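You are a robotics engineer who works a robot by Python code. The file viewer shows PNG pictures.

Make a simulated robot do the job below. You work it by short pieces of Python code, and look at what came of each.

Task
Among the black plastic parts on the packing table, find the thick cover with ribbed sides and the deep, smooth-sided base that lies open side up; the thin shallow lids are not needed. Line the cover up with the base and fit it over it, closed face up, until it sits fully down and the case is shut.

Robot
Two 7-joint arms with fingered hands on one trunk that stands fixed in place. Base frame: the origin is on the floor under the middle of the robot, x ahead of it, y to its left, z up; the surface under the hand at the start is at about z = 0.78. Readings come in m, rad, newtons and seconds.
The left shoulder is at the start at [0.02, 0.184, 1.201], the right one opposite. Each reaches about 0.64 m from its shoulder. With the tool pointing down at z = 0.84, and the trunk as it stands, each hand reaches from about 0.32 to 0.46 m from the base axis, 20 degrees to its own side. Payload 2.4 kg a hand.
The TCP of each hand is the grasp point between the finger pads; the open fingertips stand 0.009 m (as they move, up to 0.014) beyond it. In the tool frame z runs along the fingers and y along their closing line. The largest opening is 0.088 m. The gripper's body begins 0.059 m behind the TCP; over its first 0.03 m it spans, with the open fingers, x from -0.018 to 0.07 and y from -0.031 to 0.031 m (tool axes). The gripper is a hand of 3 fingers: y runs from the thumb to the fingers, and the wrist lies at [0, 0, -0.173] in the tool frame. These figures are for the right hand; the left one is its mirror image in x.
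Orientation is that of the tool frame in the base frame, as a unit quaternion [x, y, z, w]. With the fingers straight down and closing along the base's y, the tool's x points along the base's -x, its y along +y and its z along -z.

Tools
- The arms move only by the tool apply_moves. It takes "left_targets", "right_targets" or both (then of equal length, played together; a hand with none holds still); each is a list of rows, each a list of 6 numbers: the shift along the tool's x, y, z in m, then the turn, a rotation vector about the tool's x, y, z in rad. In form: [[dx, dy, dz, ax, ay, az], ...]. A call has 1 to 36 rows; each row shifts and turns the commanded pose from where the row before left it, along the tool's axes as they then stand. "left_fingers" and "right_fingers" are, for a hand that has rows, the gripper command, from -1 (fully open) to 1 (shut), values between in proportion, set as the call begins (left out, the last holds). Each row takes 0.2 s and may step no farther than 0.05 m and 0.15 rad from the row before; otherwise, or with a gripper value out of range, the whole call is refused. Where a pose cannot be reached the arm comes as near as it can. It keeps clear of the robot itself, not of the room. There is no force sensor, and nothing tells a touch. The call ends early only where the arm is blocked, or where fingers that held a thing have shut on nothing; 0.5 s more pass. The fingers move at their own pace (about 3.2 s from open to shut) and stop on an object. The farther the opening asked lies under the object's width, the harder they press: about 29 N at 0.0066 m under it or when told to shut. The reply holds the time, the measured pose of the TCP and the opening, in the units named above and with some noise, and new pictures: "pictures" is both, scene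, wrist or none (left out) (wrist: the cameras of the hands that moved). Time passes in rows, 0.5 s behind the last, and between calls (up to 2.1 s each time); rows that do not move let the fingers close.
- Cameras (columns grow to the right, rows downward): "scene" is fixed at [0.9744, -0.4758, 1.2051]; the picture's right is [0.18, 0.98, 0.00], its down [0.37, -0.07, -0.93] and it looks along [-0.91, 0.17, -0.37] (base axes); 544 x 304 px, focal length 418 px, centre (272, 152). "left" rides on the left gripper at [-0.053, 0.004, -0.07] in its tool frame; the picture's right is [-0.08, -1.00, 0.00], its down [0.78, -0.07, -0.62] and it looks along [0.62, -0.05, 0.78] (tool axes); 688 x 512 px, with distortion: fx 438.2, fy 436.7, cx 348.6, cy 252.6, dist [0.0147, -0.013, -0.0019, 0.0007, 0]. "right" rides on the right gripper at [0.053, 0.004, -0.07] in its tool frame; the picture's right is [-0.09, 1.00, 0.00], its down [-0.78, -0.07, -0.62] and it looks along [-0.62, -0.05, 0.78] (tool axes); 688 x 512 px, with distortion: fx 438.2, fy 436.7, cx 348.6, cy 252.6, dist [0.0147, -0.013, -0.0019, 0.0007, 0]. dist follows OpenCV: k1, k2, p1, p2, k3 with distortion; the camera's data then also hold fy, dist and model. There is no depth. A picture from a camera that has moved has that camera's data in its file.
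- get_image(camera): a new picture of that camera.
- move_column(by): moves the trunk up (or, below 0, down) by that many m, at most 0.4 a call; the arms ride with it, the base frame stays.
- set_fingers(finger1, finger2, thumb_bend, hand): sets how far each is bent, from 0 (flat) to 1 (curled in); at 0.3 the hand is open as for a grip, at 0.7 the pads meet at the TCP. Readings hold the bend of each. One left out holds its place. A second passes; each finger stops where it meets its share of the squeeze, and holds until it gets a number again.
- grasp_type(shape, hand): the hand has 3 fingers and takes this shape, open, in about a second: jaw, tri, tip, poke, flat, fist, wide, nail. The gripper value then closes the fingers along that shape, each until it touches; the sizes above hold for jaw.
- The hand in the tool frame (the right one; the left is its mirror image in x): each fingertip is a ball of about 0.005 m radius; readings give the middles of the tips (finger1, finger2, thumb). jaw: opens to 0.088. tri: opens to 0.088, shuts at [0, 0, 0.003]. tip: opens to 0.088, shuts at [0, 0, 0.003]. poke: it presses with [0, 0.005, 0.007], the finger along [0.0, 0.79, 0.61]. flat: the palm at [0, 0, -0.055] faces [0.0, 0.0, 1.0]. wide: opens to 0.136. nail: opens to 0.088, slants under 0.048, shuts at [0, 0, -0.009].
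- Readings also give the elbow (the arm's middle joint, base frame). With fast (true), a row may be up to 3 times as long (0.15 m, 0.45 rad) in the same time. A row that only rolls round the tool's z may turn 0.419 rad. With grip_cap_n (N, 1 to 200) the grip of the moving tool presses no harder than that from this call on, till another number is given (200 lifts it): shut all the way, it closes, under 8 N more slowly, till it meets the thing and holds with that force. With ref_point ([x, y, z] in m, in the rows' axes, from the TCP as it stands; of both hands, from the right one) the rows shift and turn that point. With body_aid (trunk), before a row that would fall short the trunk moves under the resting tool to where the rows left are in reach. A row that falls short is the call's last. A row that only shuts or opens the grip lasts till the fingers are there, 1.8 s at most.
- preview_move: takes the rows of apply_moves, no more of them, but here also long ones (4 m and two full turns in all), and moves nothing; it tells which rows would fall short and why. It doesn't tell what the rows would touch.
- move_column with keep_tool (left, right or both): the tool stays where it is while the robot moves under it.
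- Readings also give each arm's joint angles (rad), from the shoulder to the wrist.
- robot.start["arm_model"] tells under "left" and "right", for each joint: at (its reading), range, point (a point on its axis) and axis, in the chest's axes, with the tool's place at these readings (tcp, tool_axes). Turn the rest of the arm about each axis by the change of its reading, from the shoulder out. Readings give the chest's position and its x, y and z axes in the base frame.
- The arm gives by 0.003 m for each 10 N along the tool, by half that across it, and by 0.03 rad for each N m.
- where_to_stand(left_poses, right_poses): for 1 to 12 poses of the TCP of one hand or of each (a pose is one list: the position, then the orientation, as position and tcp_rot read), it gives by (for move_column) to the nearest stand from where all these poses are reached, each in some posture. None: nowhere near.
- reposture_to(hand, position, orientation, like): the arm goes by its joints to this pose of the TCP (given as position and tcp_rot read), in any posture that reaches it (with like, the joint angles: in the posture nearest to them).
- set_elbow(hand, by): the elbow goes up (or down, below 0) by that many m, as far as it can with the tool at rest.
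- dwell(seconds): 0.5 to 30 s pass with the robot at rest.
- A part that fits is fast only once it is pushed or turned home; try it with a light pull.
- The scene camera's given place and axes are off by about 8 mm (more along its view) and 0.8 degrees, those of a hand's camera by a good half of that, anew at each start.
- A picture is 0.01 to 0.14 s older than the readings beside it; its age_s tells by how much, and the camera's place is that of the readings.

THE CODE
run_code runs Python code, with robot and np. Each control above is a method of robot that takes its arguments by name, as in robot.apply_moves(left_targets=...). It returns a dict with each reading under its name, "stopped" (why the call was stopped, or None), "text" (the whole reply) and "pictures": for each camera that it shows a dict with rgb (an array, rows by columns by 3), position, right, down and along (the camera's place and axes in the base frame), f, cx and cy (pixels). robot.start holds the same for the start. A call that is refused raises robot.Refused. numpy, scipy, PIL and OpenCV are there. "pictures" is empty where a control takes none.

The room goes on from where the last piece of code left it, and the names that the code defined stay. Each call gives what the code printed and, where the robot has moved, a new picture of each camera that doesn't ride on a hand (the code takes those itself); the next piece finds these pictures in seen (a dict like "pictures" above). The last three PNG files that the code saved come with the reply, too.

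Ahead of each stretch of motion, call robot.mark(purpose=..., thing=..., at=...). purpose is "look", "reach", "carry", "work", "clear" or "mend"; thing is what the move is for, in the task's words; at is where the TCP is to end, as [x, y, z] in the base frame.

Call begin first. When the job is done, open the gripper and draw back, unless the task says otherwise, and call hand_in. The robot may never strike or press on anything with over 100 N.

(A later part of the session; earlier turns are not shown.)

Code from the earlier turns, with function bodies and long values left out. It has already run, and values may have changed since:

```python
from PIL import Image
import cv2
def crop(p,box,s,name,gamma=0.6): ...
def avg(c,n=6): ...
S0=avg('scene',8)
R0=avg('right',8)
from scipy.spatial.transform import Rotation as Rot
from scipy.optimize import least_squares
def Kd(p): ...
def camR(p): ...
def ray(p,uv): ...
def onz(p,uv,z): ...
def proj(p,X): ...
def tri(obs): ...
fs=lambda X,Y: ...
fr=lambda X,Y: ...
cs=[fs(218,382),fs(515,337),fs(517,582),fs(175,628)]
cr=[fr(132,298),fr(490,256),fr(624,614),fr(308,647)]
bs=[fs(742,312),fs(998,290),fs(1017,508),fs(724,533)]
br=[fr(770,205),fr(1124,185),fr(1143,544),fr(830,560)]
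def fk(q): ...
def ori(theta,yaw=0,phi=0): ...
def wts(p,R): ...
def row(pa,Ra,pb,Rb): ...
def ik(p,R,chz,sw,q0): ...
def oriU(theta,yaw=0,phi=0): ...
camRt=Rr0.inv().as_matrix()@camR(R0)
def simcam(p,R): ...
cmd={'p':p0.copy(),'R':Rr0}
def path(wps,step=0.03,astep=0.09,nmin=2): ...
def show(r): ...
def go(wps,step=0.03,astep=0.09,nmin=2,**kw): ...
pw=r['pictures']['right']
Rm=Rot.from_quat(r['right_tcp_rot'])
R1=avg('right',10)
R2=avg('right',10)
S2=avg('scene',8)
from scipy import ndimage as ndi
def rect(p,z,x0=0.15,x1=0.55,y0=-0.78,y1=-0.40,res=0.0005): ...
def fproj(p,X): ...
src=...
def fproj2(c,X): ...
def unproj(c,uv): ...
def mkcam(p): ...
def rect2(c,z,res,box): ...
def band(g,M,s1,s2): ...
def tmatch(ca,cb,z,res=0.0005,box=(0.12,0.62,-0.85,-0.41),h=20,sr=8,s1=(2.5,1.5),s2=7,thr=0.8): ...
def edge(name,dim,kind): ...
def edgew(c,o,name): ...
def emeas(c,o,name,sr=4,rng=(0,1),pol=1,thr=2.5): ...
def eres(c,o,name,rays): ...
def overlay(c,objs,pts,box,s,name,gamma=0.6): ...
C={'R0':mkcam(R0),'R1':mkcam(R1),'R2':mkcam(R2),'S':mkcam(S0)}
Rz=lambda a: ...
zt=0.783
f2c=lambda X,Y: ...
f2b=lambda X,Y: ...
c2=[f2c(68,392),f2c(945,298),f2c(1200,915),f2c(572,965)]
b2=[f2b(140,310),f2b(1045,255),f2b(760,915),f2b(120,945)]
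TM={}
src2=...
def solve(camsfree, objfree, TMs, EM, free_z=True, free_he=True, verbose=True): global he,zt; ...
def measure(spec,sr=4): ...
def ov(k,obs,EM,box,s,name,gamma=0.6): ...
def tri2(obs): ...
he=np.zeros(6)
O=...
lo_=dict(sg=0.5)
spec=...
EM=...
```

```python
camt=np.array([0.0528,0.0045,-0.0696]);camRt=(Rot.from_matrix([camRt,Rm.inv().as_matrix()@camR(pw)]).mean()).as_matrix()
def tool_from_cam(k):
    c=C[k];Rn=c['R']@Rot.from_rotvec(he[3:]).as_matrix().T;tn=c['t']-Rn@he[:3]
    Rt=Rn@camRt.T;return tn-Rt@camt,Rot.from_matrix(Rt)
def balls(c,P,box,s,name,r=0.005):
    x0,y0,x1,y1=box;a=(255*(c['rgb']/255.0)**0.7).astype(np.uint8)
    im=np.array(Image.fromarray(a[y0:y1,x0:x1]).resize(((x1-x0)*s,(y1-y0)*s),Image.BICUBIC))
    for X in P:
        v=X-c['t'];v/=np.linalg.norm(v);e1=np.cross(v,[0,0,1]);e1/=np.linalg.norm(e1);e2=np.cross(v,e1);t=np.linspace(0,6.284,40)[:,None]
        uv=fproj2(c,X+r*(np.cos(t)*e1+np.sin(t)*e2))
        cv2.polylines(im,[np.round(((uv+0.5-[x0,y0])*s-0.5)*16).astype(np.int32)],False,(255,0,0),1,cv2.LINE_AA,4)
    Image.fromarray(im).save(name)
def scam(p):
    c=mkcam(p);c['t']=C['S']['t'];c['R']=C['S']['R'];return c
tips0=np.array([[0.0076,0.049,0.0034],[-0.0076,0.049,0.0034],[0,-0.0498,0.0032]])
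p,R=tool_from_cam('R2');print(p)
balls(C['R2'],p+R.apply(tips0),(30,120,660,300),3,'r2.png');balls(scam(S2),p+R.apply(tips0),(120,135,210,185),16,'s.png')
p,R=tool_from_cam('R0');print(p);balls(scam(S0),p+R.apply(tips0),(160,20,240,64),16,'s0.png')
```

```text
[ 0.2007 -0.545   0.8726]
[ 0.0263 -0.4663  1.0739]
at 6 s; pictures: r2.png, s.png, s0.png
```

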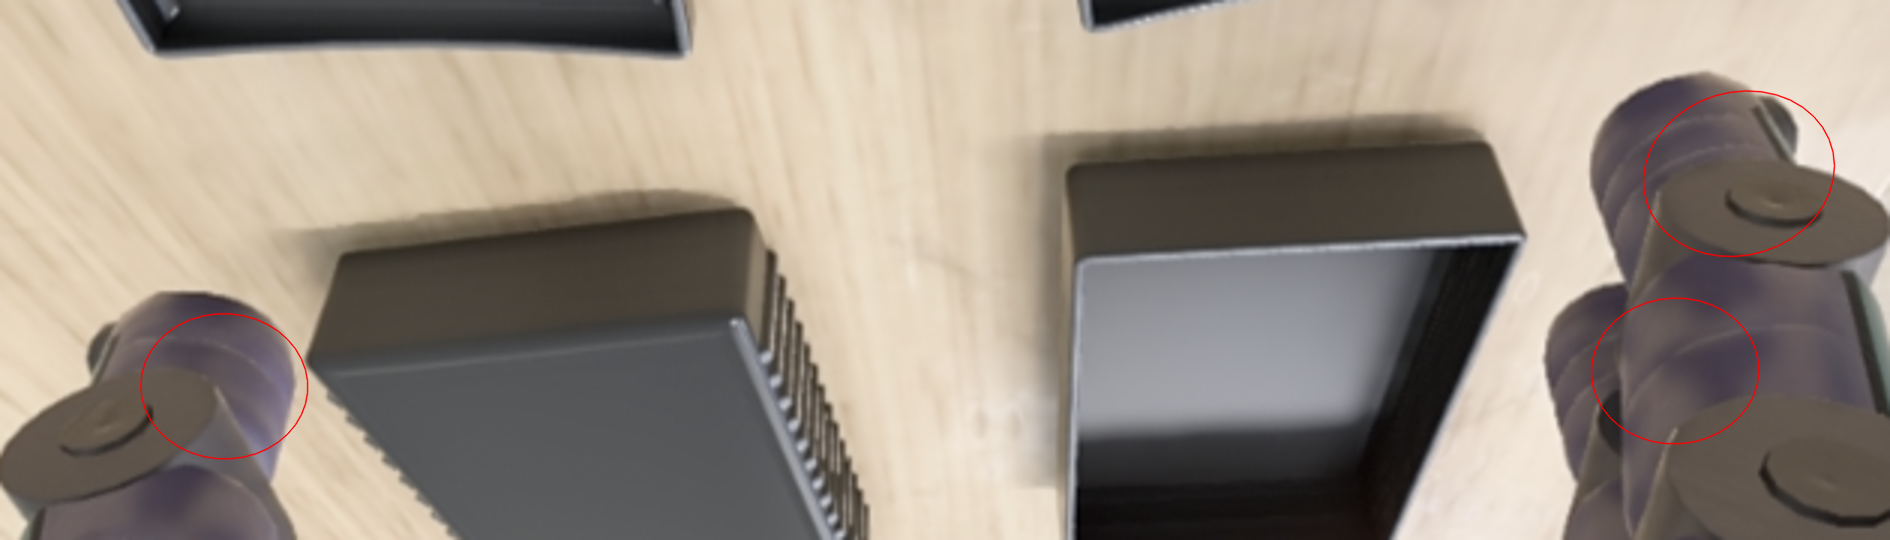

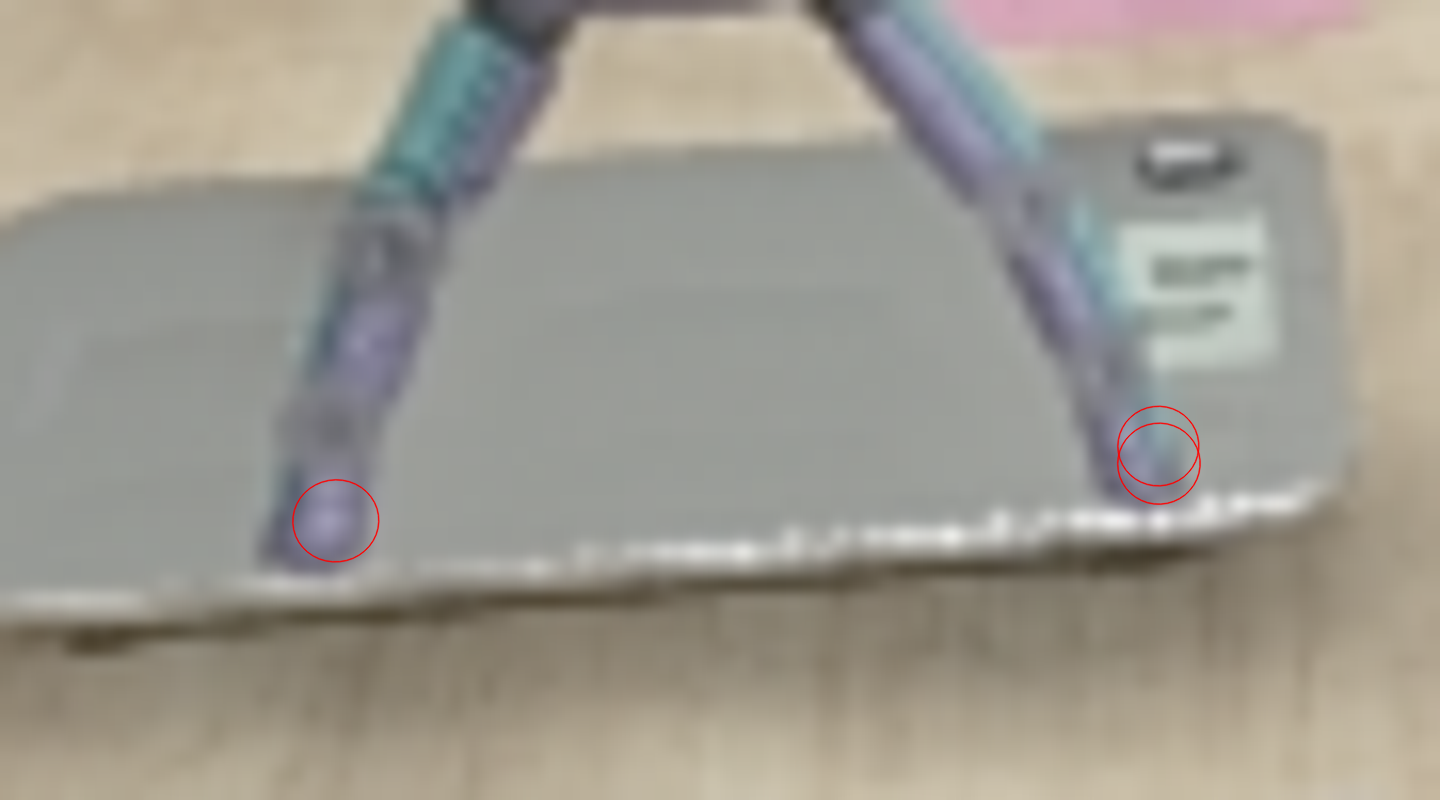

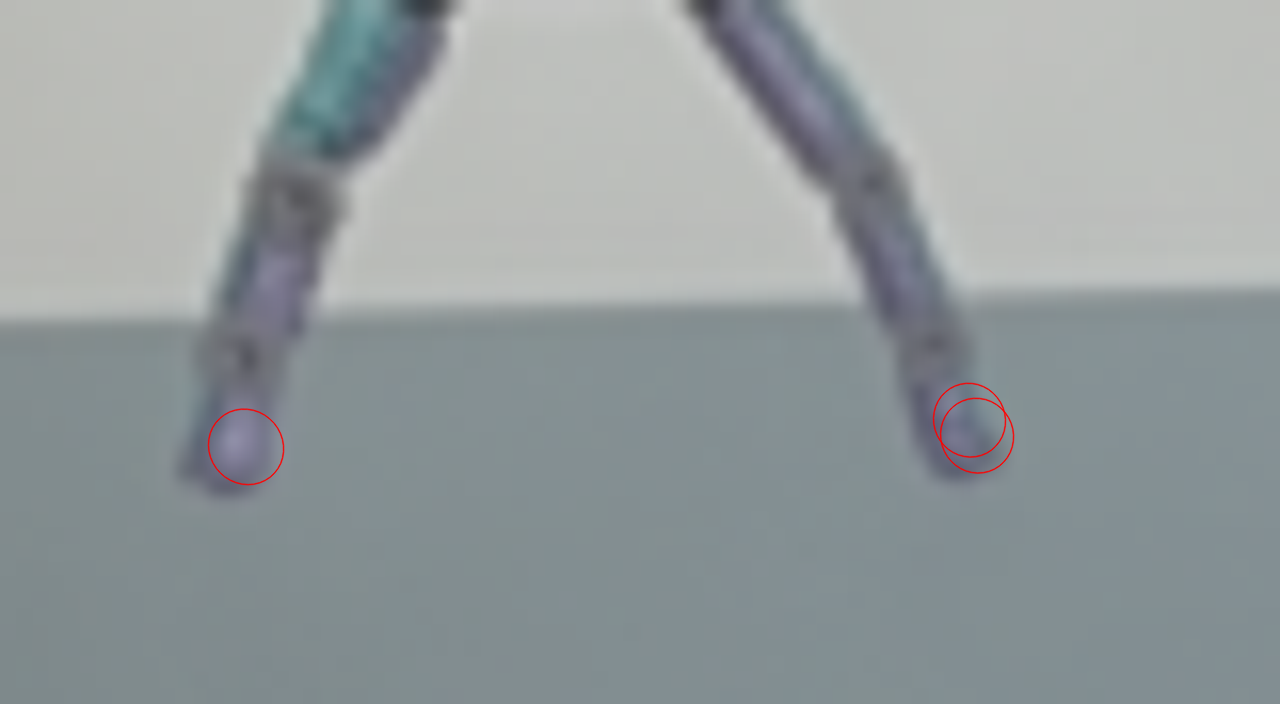

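```python
he0=np.array([0.0023,0.0014,0.0010])
src2=src2.replace("np.r_[h[:3]/0.003,h[3:]/0.006]","np.r_[(h[:3]-he0)/0.0007,h[3:]/0.005]");exec(src2)
solve(['R0','R1','R2','S'],{'c':'all','b':'all'},TM,EM,verbose=False)
print(zt,he,O['c']['t'],O['b']['t'])
pre=([0.282,-0.602,0.828],oriU(38,0));gr=([0.296,-0.605,0.798],oriU(40,0))
print(robot.preview_move(right_targets=path([pre,gr]))['text'])
robot.mark(purpose='reach',thing='thick cover with ribbed sides',at=gr[0])
r=go([([0.25,-0.582,0.852],oriU(29,0.4)),pre],step=0.022,astep=0.07)
R3=avg('right',10);S3=avg('scene',8)
crop(R3,(0,0,688,512),2,'r1.png',0.7)
```

```text
0.780393967608874 [ 0.0023  0.0014  0.0011 -0.0017 -0.0004  0.0028] [ 0.3296 -0.6074  0.7804] [ 0.3187 -0.4976  0.7804]
every row is in reach
right fingertips at the last pose, as now bent (base frame): [[0.293, -0.554, 0.789], [0.305, -0.554, 0.799], [0.299, -0.653, 0.795]]
t 7.5 stopped None pos [0.2835, -0.6021, 0.8273] cmd [ 0.282 -0.602  0.828] roterr deg [ 0.29 -0.07 -0.14]
 gap 0.088 bend [0.3, 0.3, 0.3] tips [[0.0072, 0.0497, 0.0045], [-0.0074, 0.0489, 0.0043], [0.0002, -0.0494, 0.0029]] q [2.073, 0.953, -0.995, 0.775, -1.834, 1.197, -0.129] elbow [0.1327, -0.3908, 1.0247] chest [-0.0006, 0.001, 0.9779]
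at 8 s; pictures: scene, r1.png
```

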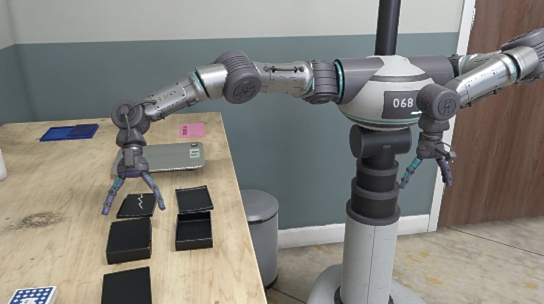

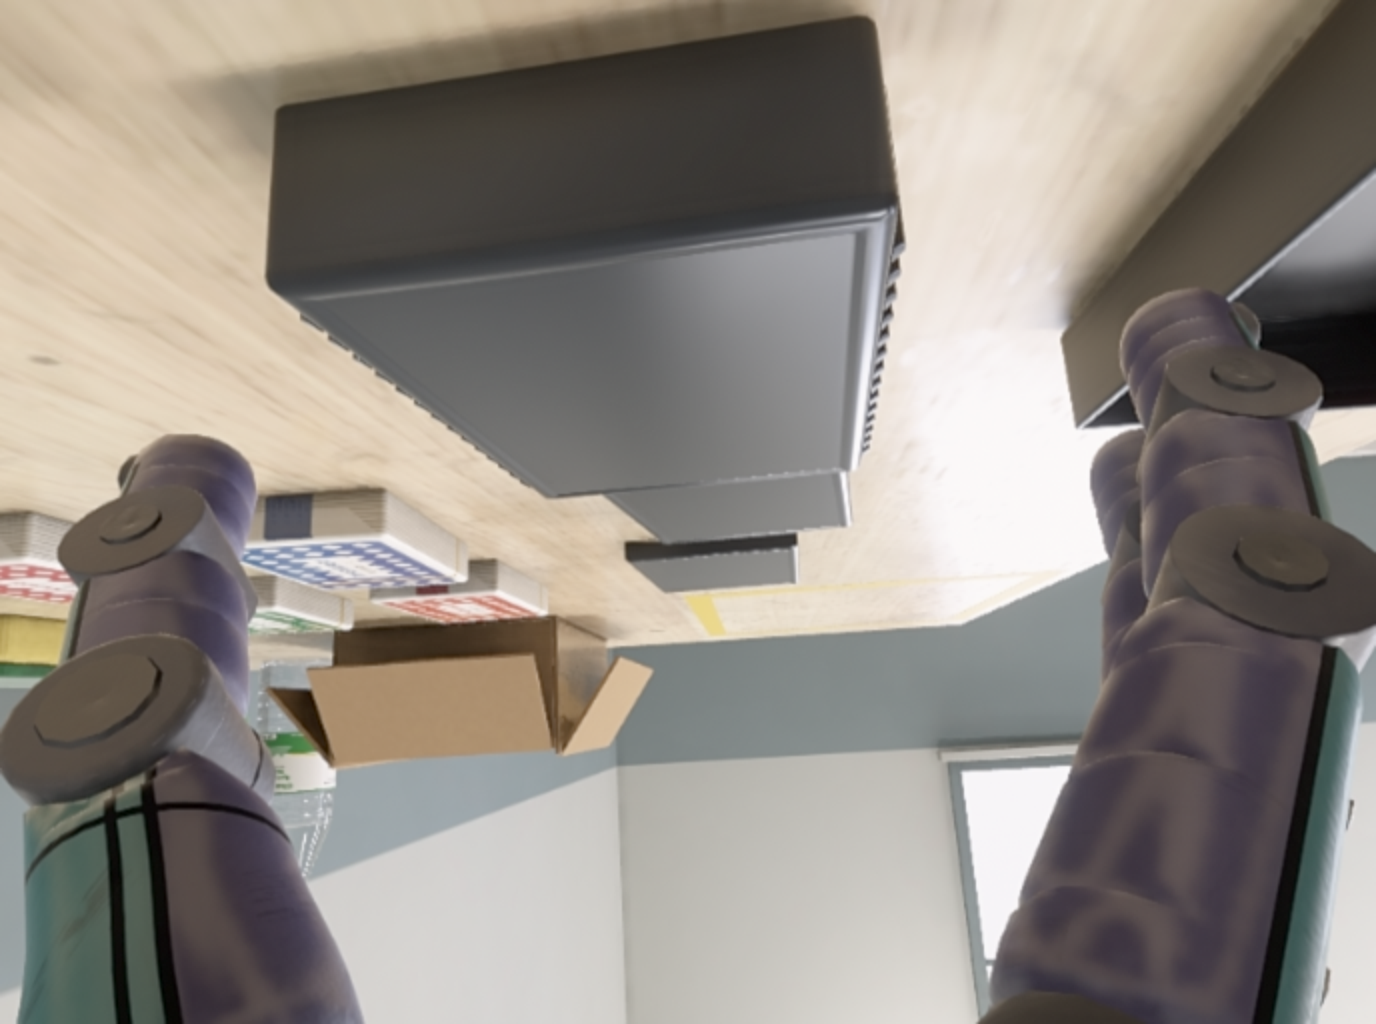

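```python
def addcam(k,p):
    c=mkcam(p);c['t']=c['t0']+c['R0']@he[:3];c['R']=c['R0']@Rot.from_rotvec(he[3:]).as_matrix();C[k]=c
addcam('R3',R3)
spec['R3','c']=['v--','v-+',('bx-',dict(sg=.4)),('ty-',dict(rng=(0,0.03),sg=.3)),('tx+',dict(rng=(0,0.1)))]
spec['R3','b']=[('v+-',dict(sg=.3)),('ty-',dict(rng=(0.2,0.42),pol=-1,sg=.7)),('tx+',dict(rng=(0.75,0.95),sg=.4))]
spec['S','c']=['tx-',('bx+',dict(sg=0.3)),'v+-']
spec['R2','b']=[('tx+',dict(sg=.4)),('tx-',dict(sg=.3)),'v-+',('ty+',dict(sg=2.)),('ty-',dict(sg=2))]
spec['R0','b']=[('tx+',dict(sg=.3)),('ty+',dict(sg=.6)),('ty-',dict(sg=.6)),'v--','v-+']
for it,sr in enumerate([8,4,2]):
    EM=measure({k:v for k,v in spec.items() if k[0]!='R3'},sr=2);EM.update(measure({k:v for k,v in spec.items() if k[0]=='R3'},sr=sr))
    if it==1:
        for a in ['R0','R1','R2']:
            m=tmatch(C[a],C['R3'],zt,sr=6,s1=(4,1.5),s2=8)
            if m is not None: TM[a,'R3']=m
    solve(['R0','R1','R2','R3','S'],{'c':'all','b':'all'},TM,EM,verbose=it==2)
ov('R3','cb',EM,(100,0,688,300),3,'r2.png')
print(tool_from_cam('R3')[0])
```

```text
R0 R1 509 0.22;  R0 R2 85 0.52;  R1 R2 18 0.63;  R0 S 331 0.38;  R1 S 395 0.40;  R2 S 69 0.76;  R0 R3 121 0.49;  R1 R3 113 0.55;  R2 R3 105 0.76;  R0 c tx+ 32 -0.09/0.11;  R0 c v-- 7 -0.19/0.09;  R0 c bx- 35 -0.10/0.09;  R1 c tx+ 40 0.10/0.11;  R1 c v-- 4 -0.27/0.10;  R2 c tx+ 5 -0.19/0.05;  R2 c v-- 19 0.09/0.07;  R2 c bx- 40 0.00/0.12;  R2 c ty- 5 -0.15/0.06;  R2 c v-+ 17 -0.58/0.47;  S c tx- 20 -0.10/0.21;  S c bx+ 25 -0.29/0.10;  S c v+- 5 -0.18/0.09;  R0 b tx+ 31 -0.16/0.16;  R0 b ty+ 37 -0.45/0.14;  R0 b ty- 37 -0.96/0.24;  R0 b v-- 6 0.13/0.07;  R0 b v-+ 5 -0.00/0.06;  R1 b tx+ 40 -0.20/0.20;  R1 b ty+ 32 -0.36/0.16;  R1 b ty- 18 -1.28/1.44;  R2 b tx+ 40 -0.11/0.20;  R2 b tx- 40 0.13/0.24;  R2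 b v-+ 16 0.06/0.06;  R2 b ty+ 40 -0.76/0.37;  R2 b ty- 21 -1.63/0.75;  S b bx+ 21 -0.24/0.12;  S b v+- 5 -0.18/0.09;  S b v++ 5 0.35/0.13;  S b ty+ 16 -0.32/0.18;  S b ty- 17 -0.45/0.19;  R3 c v-- 40 0.18/0.10;  R3 c v-+ 40 0.03/0.41;  R3 c bx- 40 -0.27/0.16;  R3 c ty- 5 -0.06/0.03;  R3 c tx+ 9 0.22/0.05;  R3 b v+- 23 0.56/0.12;  R3 b ty- 34 1.24/0.12;  R3 b tx+ 16 -0.32/0.09;
  ('P', 'R0') [-0.1 -1.1  0.2 -0.4 -0.6  0.7]
  ('P', 'R1') [-1.3  0.4 -0.   0.6  0.4  0.3]
  ('P', 'R2') [ 0.9  0.3  0.5 -0.5  0.3 -0.2]
  ('P', 'R3') [ 0.4  0.3 -0.4  0.2 -0.2 -0.4]
  ('P', 'S') [ 0.   0.  -0.9 -0.7  0.1  0.4]
  ('P', 'he') [ 0.   0.1  0.2 -0.3 -0.2  0.6]
zt 0.7795938806204956 he [ 0.0023  0.0015  0.0012 -0.0014 -0.0012  0.0031]
c [ 0.33   -0.608   0.7796] [0.     0.     4.1257] [0.0999 0.0685 0.0229] sd*1000 [0.9103 1.0253 4.3561 0.3306 0.2176 0.1231]
b [ 0.3194 -0.4983  0.7796] [ 0.      0.     -1.5283] [0.0943 0.0629 0.0208] sd*1000 [0.8992 0.9919 3.5596 0.3683 0.2365 0.1639]
[ 0.2822 -0.6018  0.8266]
at 8 s; pictures: r2.png
```

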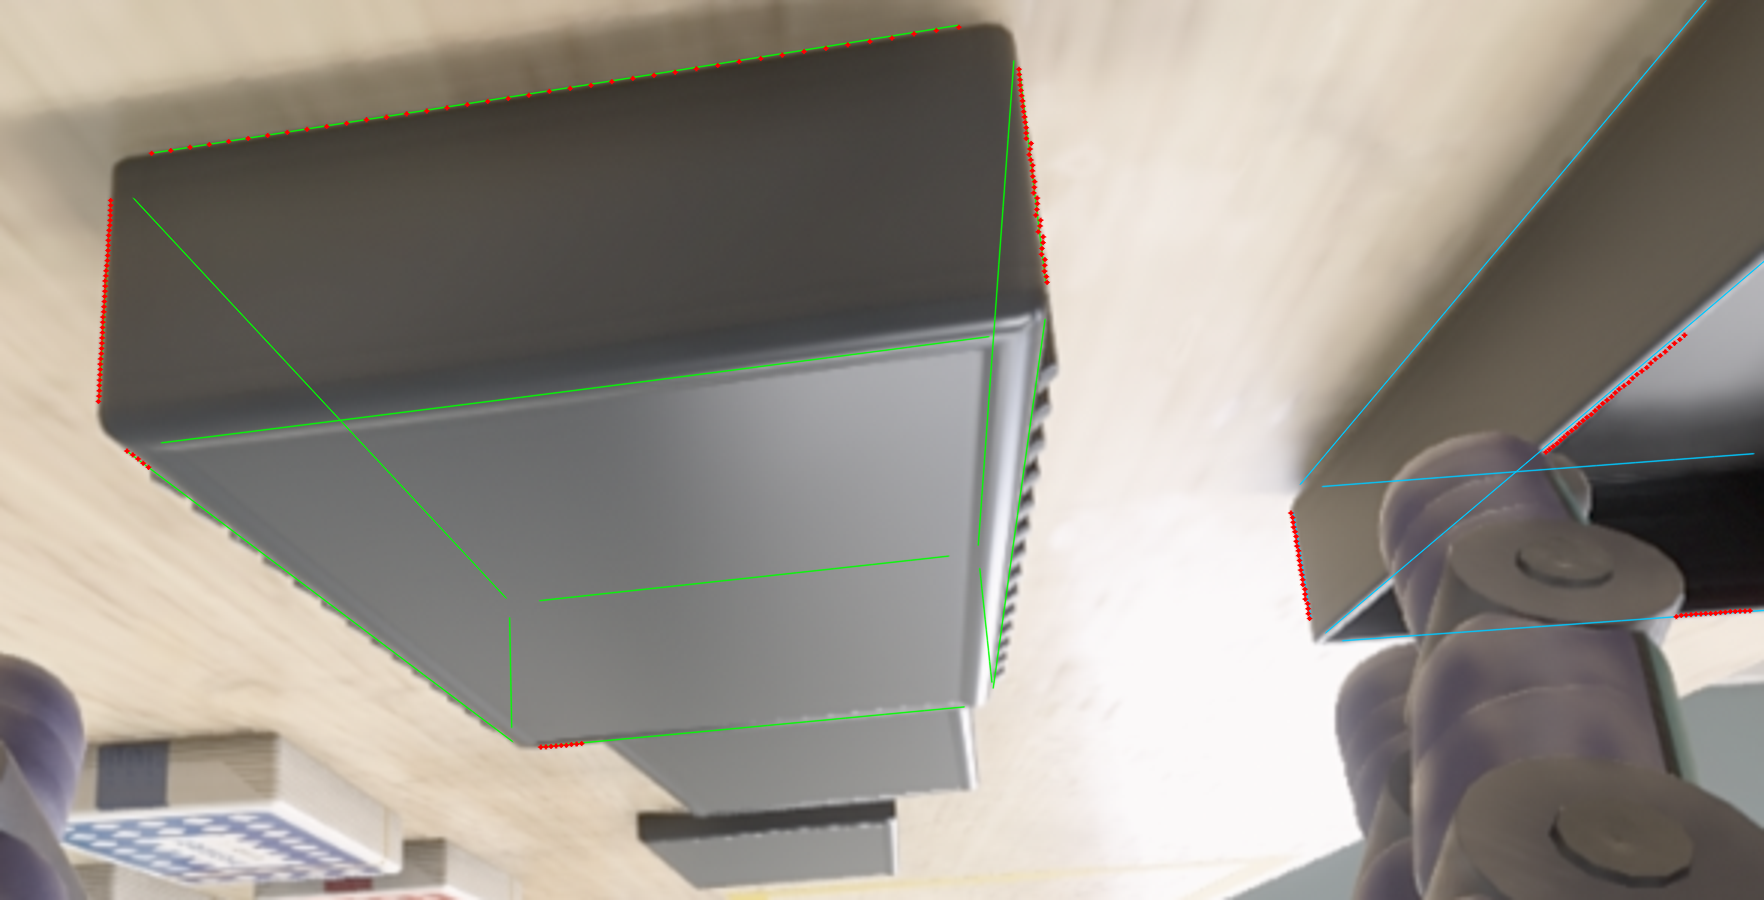

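```python
gr=([0.297,-0.607,0.7988],oriU(40,1))
wp=[([0.289,-0.6065,0.816],oriU(39.5,0.8)),gr]
print(robot.preview_move(right_targets=path(wp,step=0.009))['text'])
robot.mark(purpose='reach',thing='thick cover with ribbed sides',at=gr[0])
r=go(wp,step=0.009)
R4=avg('right',8);S4=avg('scene',6)
err=np.array(r['right_position'])-cmd['p']
if r['stopped'] is None and np.linalg.norm(err)<0.004:
    r=robot.apply_moves(right_targets=[[0]*6],right_fingers=1,grip_cap_n=16);show(r)
R5=avg('right',8);S5=avg('scene',6)
crop(R4,(0,0,688,512),2,'r1.png',0.7);crop(R5,(0,0,688,512),2,'r2.png',0.7);crop(S5,(85,160,235,290),8,'s.png')
```

```text
every row is in reach
right fingertips at the last pose, as now bent (base frame): [[0.293, -0.557, 0.79], [0.305, -0.556, 0.8], [0.3, -0.655, 0.795]]
t 8.9 stopped None pos [0.2979, -0.6052, 0.796] cmd [ 0.297  -0.607   0.7988] roterr deg [-0.06  0.01 -0.17]
 gap 0.088 bend [0.3, 0.3, 0.3] tips [[0.0072, 0.0497, 0.0045], [-0.0074, 0.0489, 0.0043], [0.0002, -0.0494, 0.0029]] q [1.817, 1.04, -0.777, 0.564, -1.789, 1.178, -0.091] elbow [0.1266, -0.4026, 0.9864] chest [-0.0006, 0.001, 0.9779]
t 10.7 stopped None pos [0.298, -0.6051, 0.7964] cmd [ 0.297  -0.607   0.7988] roterr deg [-0.24  0.01 -0.35]
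 gap 0.066 bend [0.41, 0.41, 0.4] tips [[0.0081, 0.0369, 0.0037], [-0.0087, 0.0381, 0.0046], [-0.0004, -0.0375, 0.0032]] q [1.817, 1.038, -0.777, 0.565, -1.789, 1.178, -0.091] elbow [0.1266, -0.4026, 0.9864] chest [-0.0006, 0.001, 0.9779]
at 11 s; pictures: scene, r1.png, r2.png, s.png
```

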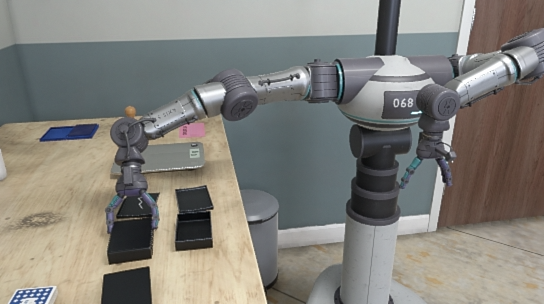

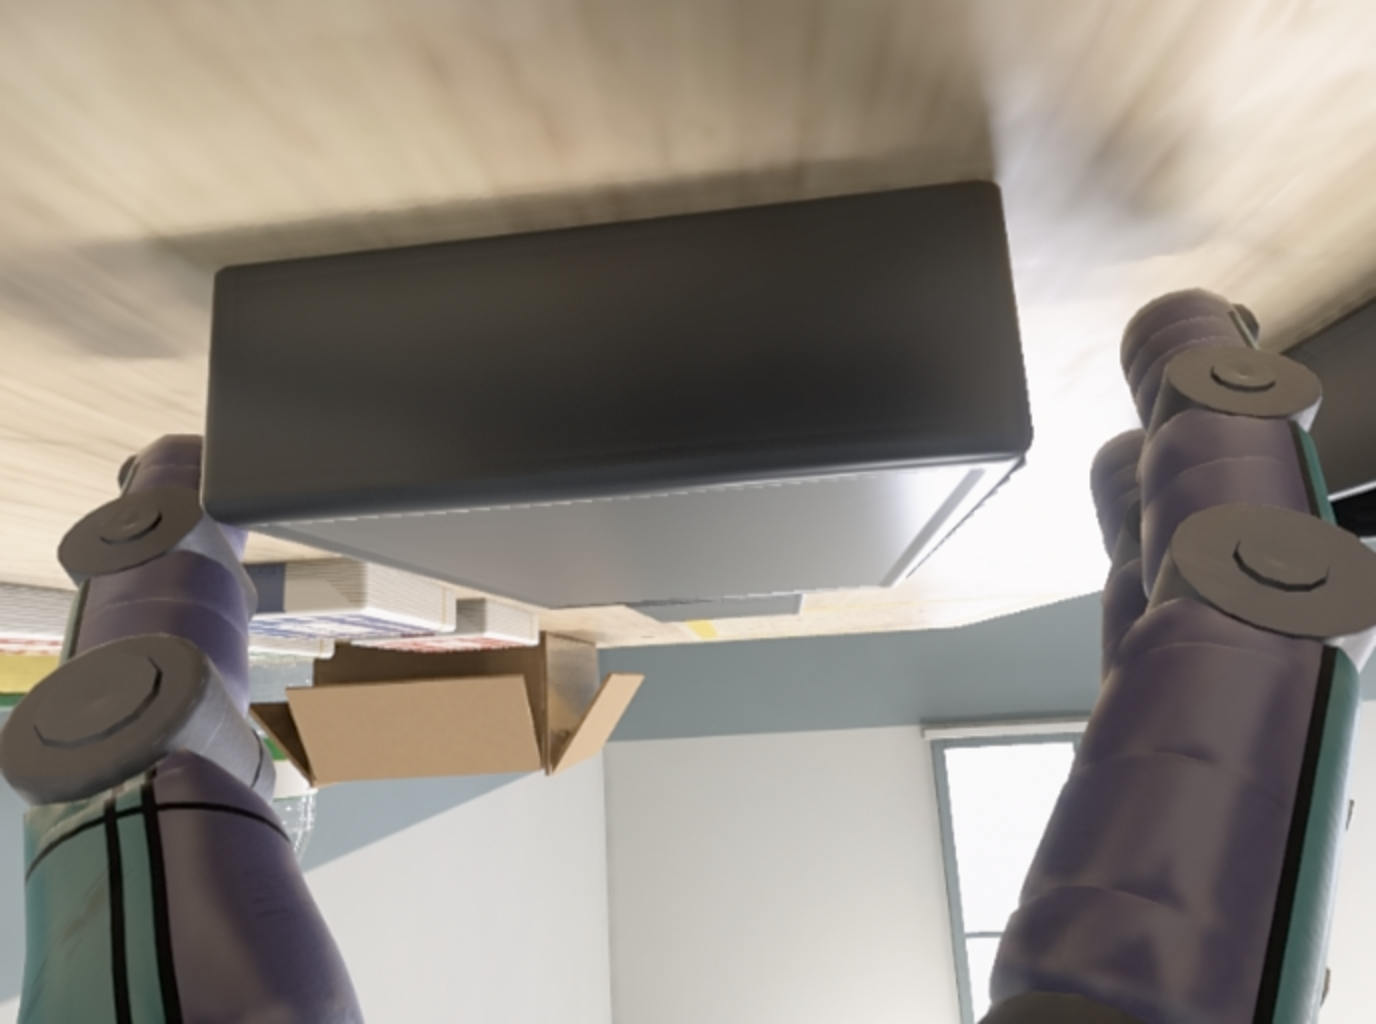

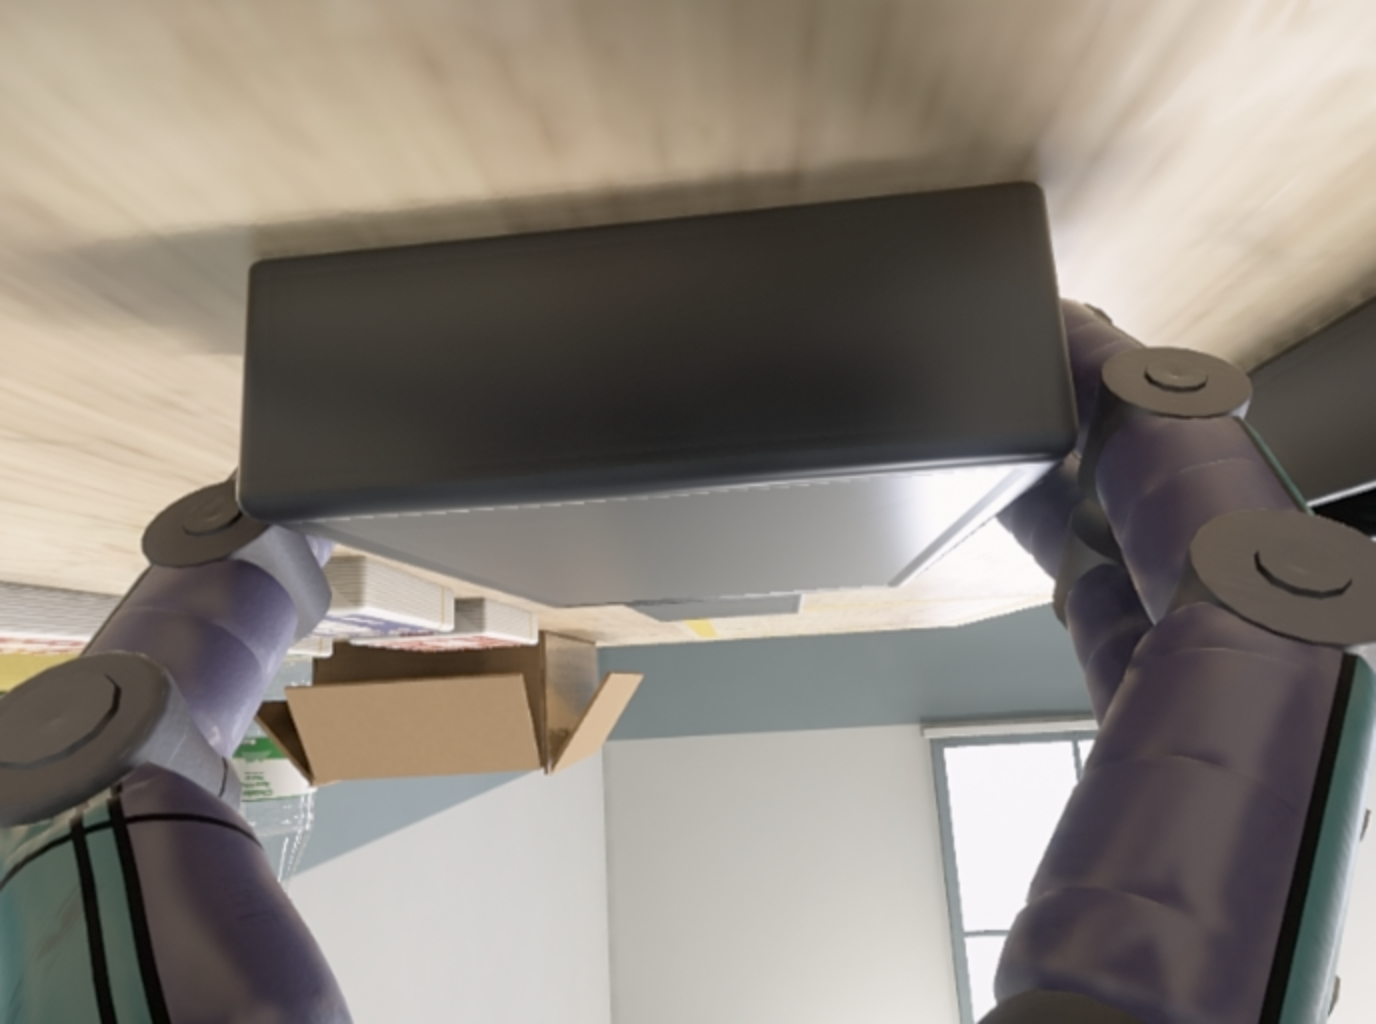

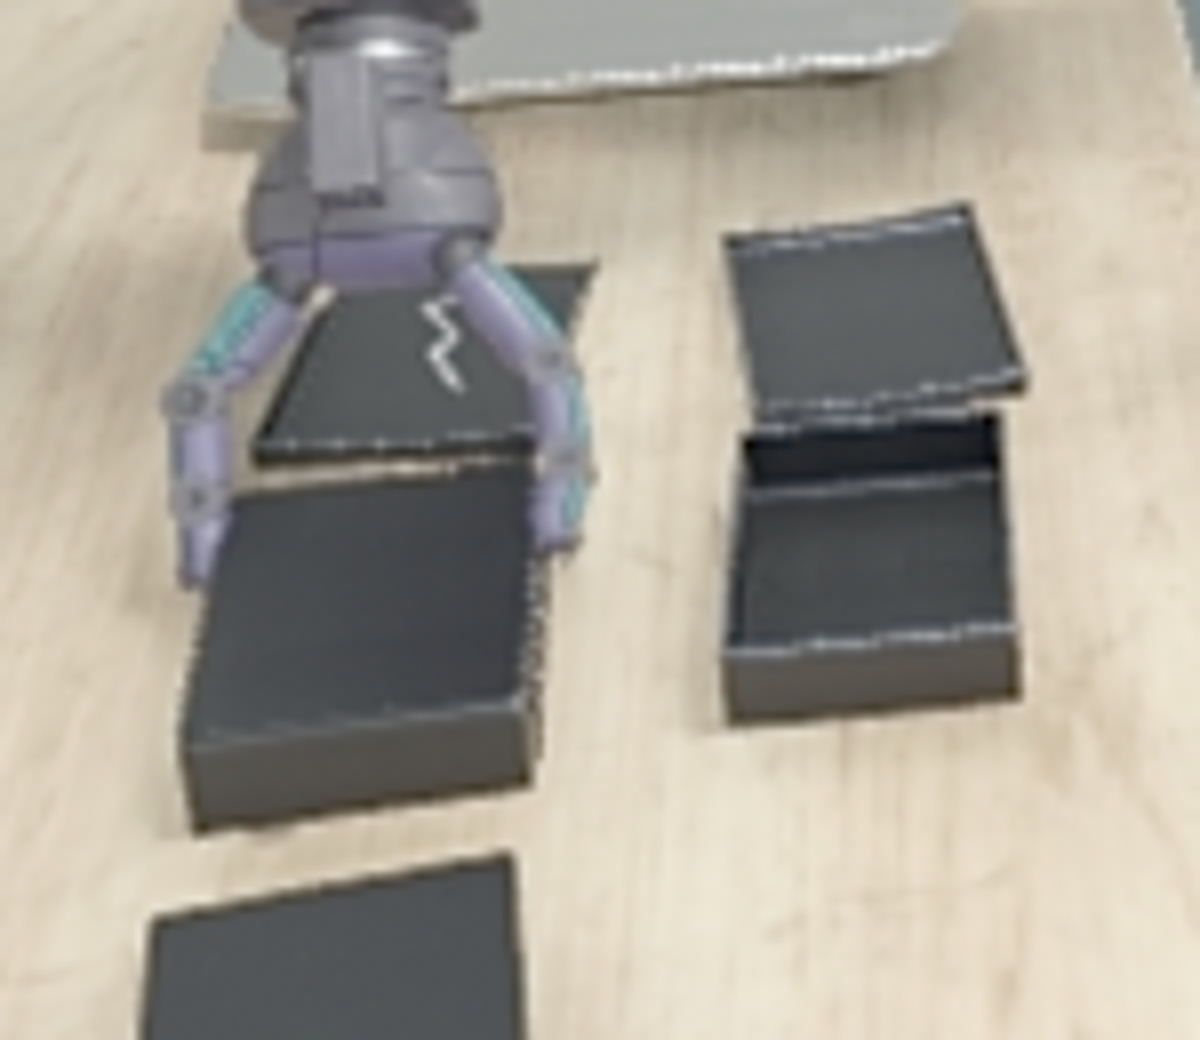

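```python
src2=src2.replace("for (k,ob,e),(uv,rays,w) in EM.items(): out['E',k,ob,e]=eres(cs[k],os[ob],e,rays)*w",
"""for (k,ob,e),(uv,rays,w,w2) in EM.items():
            v=eres(cs[k],os[ob],e,rays);out['E',k,ob,e]=v.mean()*w+(v-v.mean())*w2""")
src2=src2.replace("(np.median(v)/w,v.std()/w)","(np.mean(v)/w,v.std()/EM[k[1:]][3])")
src2=src2.replace("if len(uv)>=3: EM[k,ob,e]=(uv,unproj(C[k],uv),1/(sg*np.sqrt(len(uv))))",
"""if len(uv)>=3:
                for _ in range(3):
                    ry=unproj(C[k],uv);n_=np.linalg.svd(ry)[2][-1];d_=ry@n_*430;s_=1.48*np.median(abs(d_));uv=uv[abs(d_)<=max(2.5*s_,0.15)]
                n=len(uv);EM[k,ob,e]=(uv,unproj(C[k],uv),1/(sg*np.sqrt(n)),1/((0.04+0.5*s_)*np.sqrt(max(n,25))))""")
exec(src2)
addcam('R4',R4);addcam('R5',R5);C['S5']=scam(S5)
spec['R3','b']=[('v+-',dict(sg=.3)),('ty-',dict(rng=(0.2,0.42),pol=-1,sg=4)),('tx+',dict(rng=(0.75,0.95),sg=.4))]
spec['R4','c']=[('v--',dict(rng=(0,0.65))),'v-+',('bx-',dict(sg=.4)),('ty-',dict(rng=(0.02,0.12),sg=.3)),('ty+',dict(rng=(0.1,0.9),sg=3))]
inhand=[('v--',dict(rng=(0,0.85))),('v-+',dict(rng=(0,0.35))),('bx-',dict(sg=.4)),('ty+',dict(rng=(0.35,0.9),sg=.6)),('tx+',dict(rng=(0.8,0.98),sg=.4))]
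spec['R5','h']=inhand
spec['S5','h']=['tx-',('bx+',dict(sg=0.3)),'v+-']
O['h']=dict(O['c']);O['h']['t']=O['c']['t']+[0,0.002,0];O['h']['R']=Rz(np.radians(2.8))
for it,sr in enumerate([10,4,2]):
    EM=measure({k:v for k,v in spec.items() if k[0] not in('R4','R5')},sr=2);EM.update(measure({k:v for k,v in spec.items() if k[0] in('R4','R5')},sr=sr))
    if it<2:
        for a,b in [('R3','R4'),('R4','R5'),('R2','R4')]:
            m=tmatch(C[a],C[b],zt,sr=8,s1=(4,1.5),s2=8,box=(0.2,0.45,-0.78,-0.5))
            if m is not None: TM[a,b]=m
    solve(['R0','R1','R2','R3','R4','R5','S'],{'c':'all','b':'all','h':'six'},TM,EM,verbose=it==2);O['h']['dim']=O['c']['dim']
ov('R5','hb',EM,(100,60,688,330),3,'r2.png');ov('R4','cb',EM,(80,60,688,330),3,'r1.png')
print(tool_from_cam('R4')[0],tool_from_cam('R5')[0])
```

```text
R0 R1 509 0.22;  R0 R2 85 0.52;  R1 R2 18 0.64;  R0 S 331 0.38;  R1 S 395 0.40;  R2 S 69 0.76;  R0 R3 121 0.48;  R1 R3 113 0.56;  R2 R3 105 0.76;  R0 c tx+ 28 -0.05/0.08;  R0 c v-- 7 -0.17/0.07;  R0 c bx- 35 -0.13/0.11;  R1 c tx+ 40 0.06/0.10;  R1 c v-- 3 -0.24/0.11;  R2 c tx+ 5 -0.11/0.06;  R2 c v-- 19 0.09/0.07;  R2 c bx- 40 -0.02/0.10;  R2 c ty- 5 -0.08/0.05;  R2 c v-+ 14 -0.73/0.08;  S c tx- 19 -0.12/0.16;  S c bx+ 25 -0.31/0.11;  S c v+- 5 -0.22/0.07;  R0 b tx+ 31 -0.15/0.12;  R0 b ty+ 36 -0.65/0.16;  R0 b ty- 35 -1.02/0.23;  R0 b v-- 5 -0.12/0.05;  R0 b v-+ 5 0.07/0.07;  R1 b tx+ 40 -0.34/0.12;  R1 b ty+ 32 -0.71/0.11;  R1 b ty- 17 -0.69/1.45;  R2 b tx+ 40 -0.04/0.11;  R2 b tx- 40 0.21/0.10;  R2 b v-+ 16 0.16/0.05;  R2 b ty+ 38 -0.84/0.10;  R2 b ty- 12 1.11/0.26;  S b bx+ 21 -0.35/0.13;  S b v+- 5 -0.09/0.07;  S b v++ 5 0.01/0.13;  S b ty+ 15 -0.42/0.09;  S b ty- 17 -0.45/0.15;  R3 c v-- 40 0.12/0.10;  R3 c v-+ 40 0.05/0.40;  R3 c bx- 39 -0.26/0.05;  R3 c ty-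 5 -0.05/0.03;  R3 c tx+ 9 0.20/0.05;  R3 b v+- 23 0.52/0.11;  R3 b tx+ 15 0.11/0.08;  S5 h tx- 21 0.08/0.23;  S5 h bx+ 24 -0.15/0.16;  S5 h v+- 5 -0.02/0.07;  R4 c v-- 38 0.01/0.07;  R4 c v-+ 40 0.01/0.12;  R4 c bx- 40 -0.11/0.08;  R4 c ty- 10 -0.07/0.09;  R4 c ty+ 3 0.28/2.20;  R5 h v-+ 21 0.04/0.10;  R5 h bx- 38 -0.18/0.09;  R5 h ty+ 37 -0.99/0.05;  R5 h tx+ 18 0.06/0.45;
  ('P', 'R0') [-0.  -1.1 -0.2 -0.4 -0.7  0.6]
  ('P', 'R1') [-1.2  1.1  0.2  0.7  0.4  0.3]
  ('P', 'R2') [ 1.   0.3  1.4 -0.4  0.3 -0.2]
  ('P', 'R3') [ 0.4 -0.2  0.8  0.3 -0.1 -0.2]
  ('P', 'R4') [-0.4 -1.1 -0.4  0.1 -0.1 -0.4]
  ('P', 'R5') [ 0.2  1.8 -1.9 -0.3  0.2  0.1]
  ('P', 'S') [ 0.3  0.1 -1.3 -0.7 -0.   0.3]
  ('P', 'he') [ 0.   0.2  0.1 -0.3 -0.   0.5]
zt 0.7788083237710363 he [ 0.0023  0.0015  0.001  -0.0016 -0.0002  0.0023]
c [ 0.3312 -0.6081  0.7788] [0.     0.     4.0488] [0.1003 0.0687 0.023 ] sd*1000 [0.8068 0.8923 2.4393 0.2918 0.178  0.0872]
b [ 0.3207 -0.4979  0.7788] [ 0.      0.     -1.0618] [0.0947 0.0635 0.0206] sd*1000 [0.8164 0.8935 2.4724 0.3434 0.2141 0.178 ]
h [ 0.3344 -0.6039  0.7805] [-0.3102 -0.9783  2.1823] [0.1003 0.0687 0.023 ] sd*1000 [1.5382 0.9422 1.1745 2.9649 3.8692 4.7908]
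[ 0.2978 -0.6064  0.7967] [ 0.2974 -0.6058  0.7996]
at 11 s; pictures: r2.png, r1.png
```

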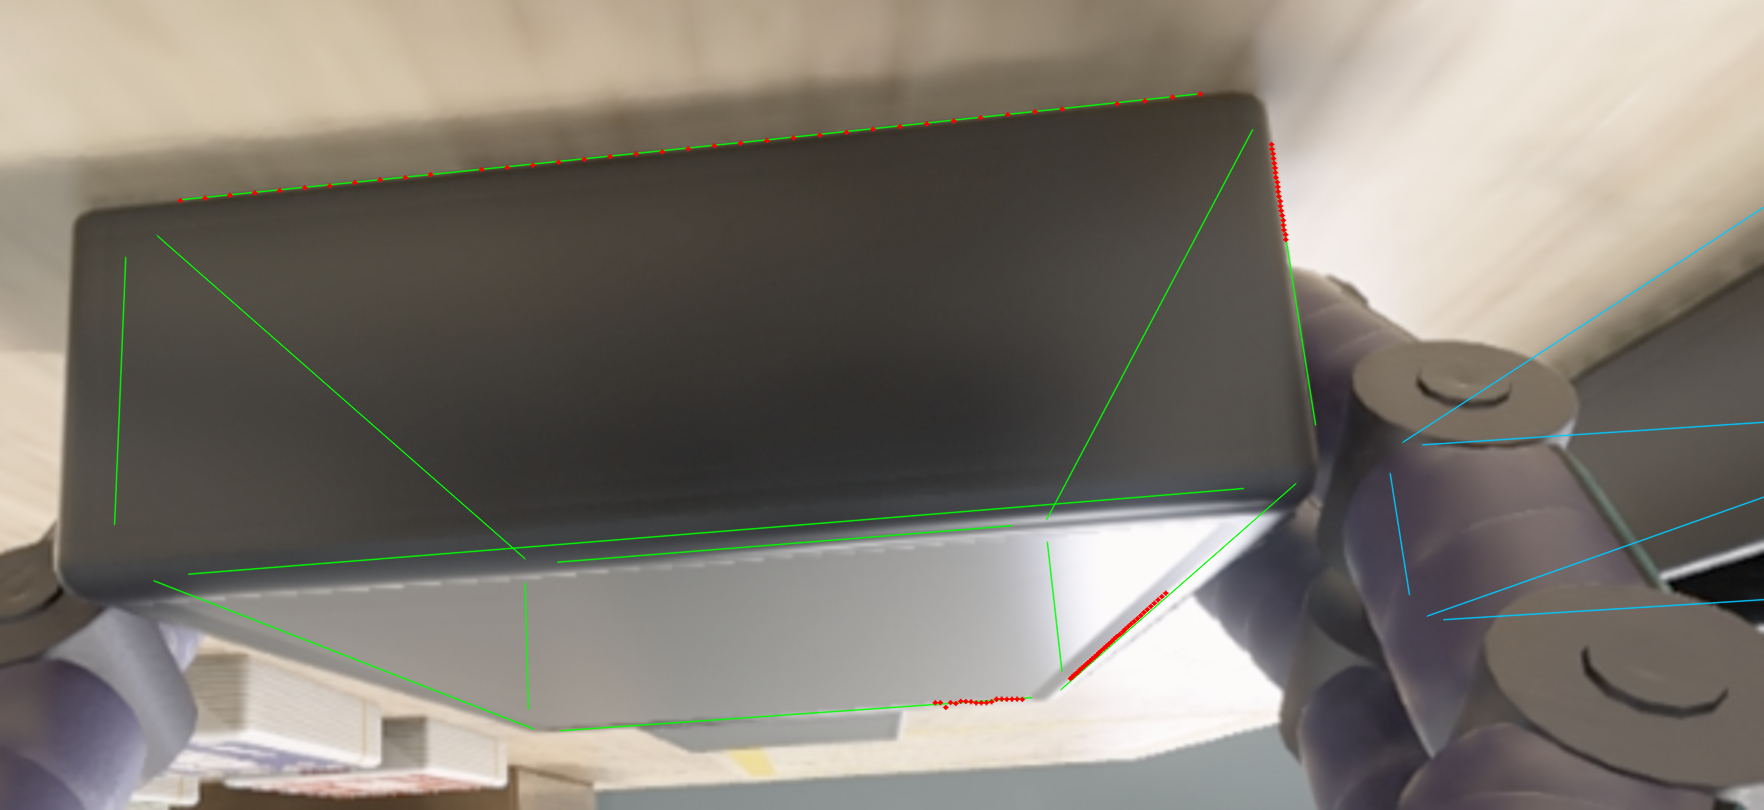

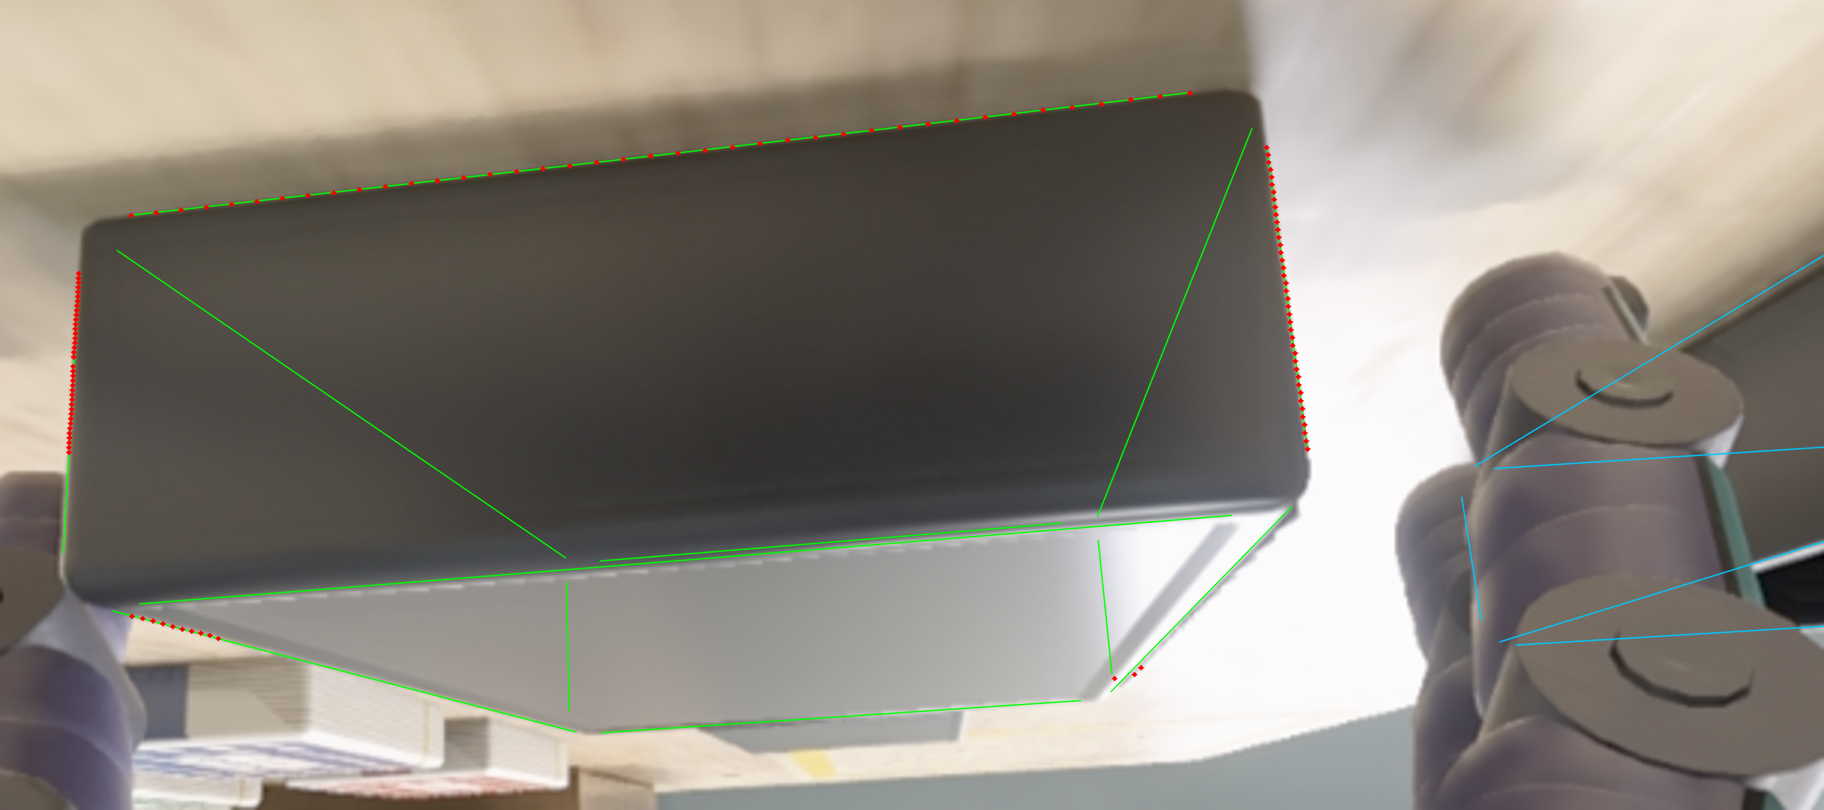

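```python
_edge=edge
gd=0.004
def edge(name,dim,kind):
    L,W,H=dim
    if name[0]=='g':
        s=1 if name[2]=='+' else -1
        return np.array([-L/2+0.006,s*(W/2-gd),H]),np.array([L/2-0.006,s*(W/2-gd),H]),0.,np.array([0,s,1.])
    return _edge(name,dim,kind)
spec['R4','c']=[('v--',dict(rng=(0,0.65))),'v-+',('bx-',dict(sg=.4)),('ty-',dict(rng=(0.02,0.12),sg=.3)),('tx+',dict(rng=(0.8,0.96),sg=.4))]
spec['R2','b']=[('tx+',dict(sg=.4)),('tx-',dict(sg=.3)),'v-+',('ty+',dict(sg=2.))]
spec['R1','b']=[('tx+',dict(sg=.3)),('ty+',dict(sg=.8))]
spec['R3','b']=[('v+-',dict(sg=.3)),('tx+',dict(rng=(0.75,0.95),sg=.4))]
base_spec={k:v for k,v in spec.items() if k[1]!='h'}
for it in range(2):
    EM0=measure(base_spec,sr=2);solve(['R0','R1','R2','R3','R4','S'],{'c':'all','b':'all'},TM,EM0,verbose=False)
uv=emeas(C['R4'],O['c'],'gy+',sr=5);v=unproj(C['R4'],uv)@C['R4']['R'].T;o=O['c']
P=C['R4']['t']+v*((o['t'][2]+o['dim'][2]-C['R4']['t'][2])/v[:,2])[:,None];Pl=(P-o['t'])@o['R'];print(Pl[::6])
gd=o['dim'][1]/2-np.median(Pl[:,1]);print('gd',gd)
C['R5']['t']=C['R4']['t'].copy();C['R5']['R']=C['R4']['R'].copy()
O['h']=dict(O['c']);O['h']['t']=O['c']['t']+[0,0.002,0];O['h']['R']=Rz(np.radians(2.6))
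inhand=[('v--',dict(rng=(0,0.85))),('v-+',dict(rng=(0,0.35))),('bx-',dict(sg=.3)),('gy+',dict(sg=.2)),('tx+',dict(rng=(0.8,0.96),sg=.4))]
for it,sr in enumerate([6,3,2]):
    EM=measure({('R5','h'):inhand,('S5','h'):spec['S5','h']},sr=sr)
    solve(['R5'],{'h':'six'},{},EM,free_z=False,free_he=False,verbose=it==2)
ov('R5','hb',EM,(100,60,688,330),3,'r2.png')
print(tool_from_cam('R4')[0],tool_from_cam('R5')[0]);print(O['c'],O['b'])
```

```text
[[-0.0416  0.0312  0.0229]
 [-0.0271  0.0314  0.0229]
 [-0.0125  0.0316  0.0229]
 [ 0.0023  0.0317  0.0229]
 [ 0.0175  0.032   0.0229]
 [ 0.0327  0.0322  0.0229]
 [ 0.0476  0.0323  0.0229]]
gd 0.0024748171622454573
  R5 h v-- 38 0.14/0.06;  R5 h v-+ 23 0.32/0.09;  R5 h bx- 39 -0.91/0.12;  R5 h gy+ 37 -0.60/0.29;  R5 h tx+ 17 -0.71/0.47;  S5 h tx- 23 -0.19/0.36;  S5 h bx+ 25 -0.34/0.13;  S5 h v+- 5 -0.03/0.07;
  ('P', 'R5') [ 0.3  0.  -0.4 -0.3 -0.1 -0.2]
zt 0.7797660290671748 he [ 0.0023  0.0016  0.001  -0.0018 -0.0004  0.0024]
h [ 0.3315 -0.6047  0.7803] [ 0.0935 -0.1295  2.9806] [0.1    0.0685 0.0229] sd*1000 [0.7157 0.3624 0.5105 2.4922 2.8032 3.1048]
[ 0.2974 -0.6062  0.7975] [ 0.2983 -0.6057  0.798 ]
{'kind': 'c', 't': array([ 0.3304, -0.6079,  0.7798]), 'R': array([[ 0.9975, -0.0704,  0.    ],
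       [ 0.0704,  0.9975,  0.    ],
       [ 0.    ,  0.    ,  1.    ]]), 'dim': array([0.1   , 0.0685, 0.0229])} {'kind': 'b', 't': array([ 0.3199, -0.498 ,  0.7798]), 'R': array([[ 0.9998,  0.0186,  0.    ],
       [-0.0186,  0.9998,  0.    ],
       [ 0.    ,  0.    ,  1.    ]]), 'dim': array([0.0944, 0.0634, 0.0206])}
at 11 s; pictures: r2.png
```

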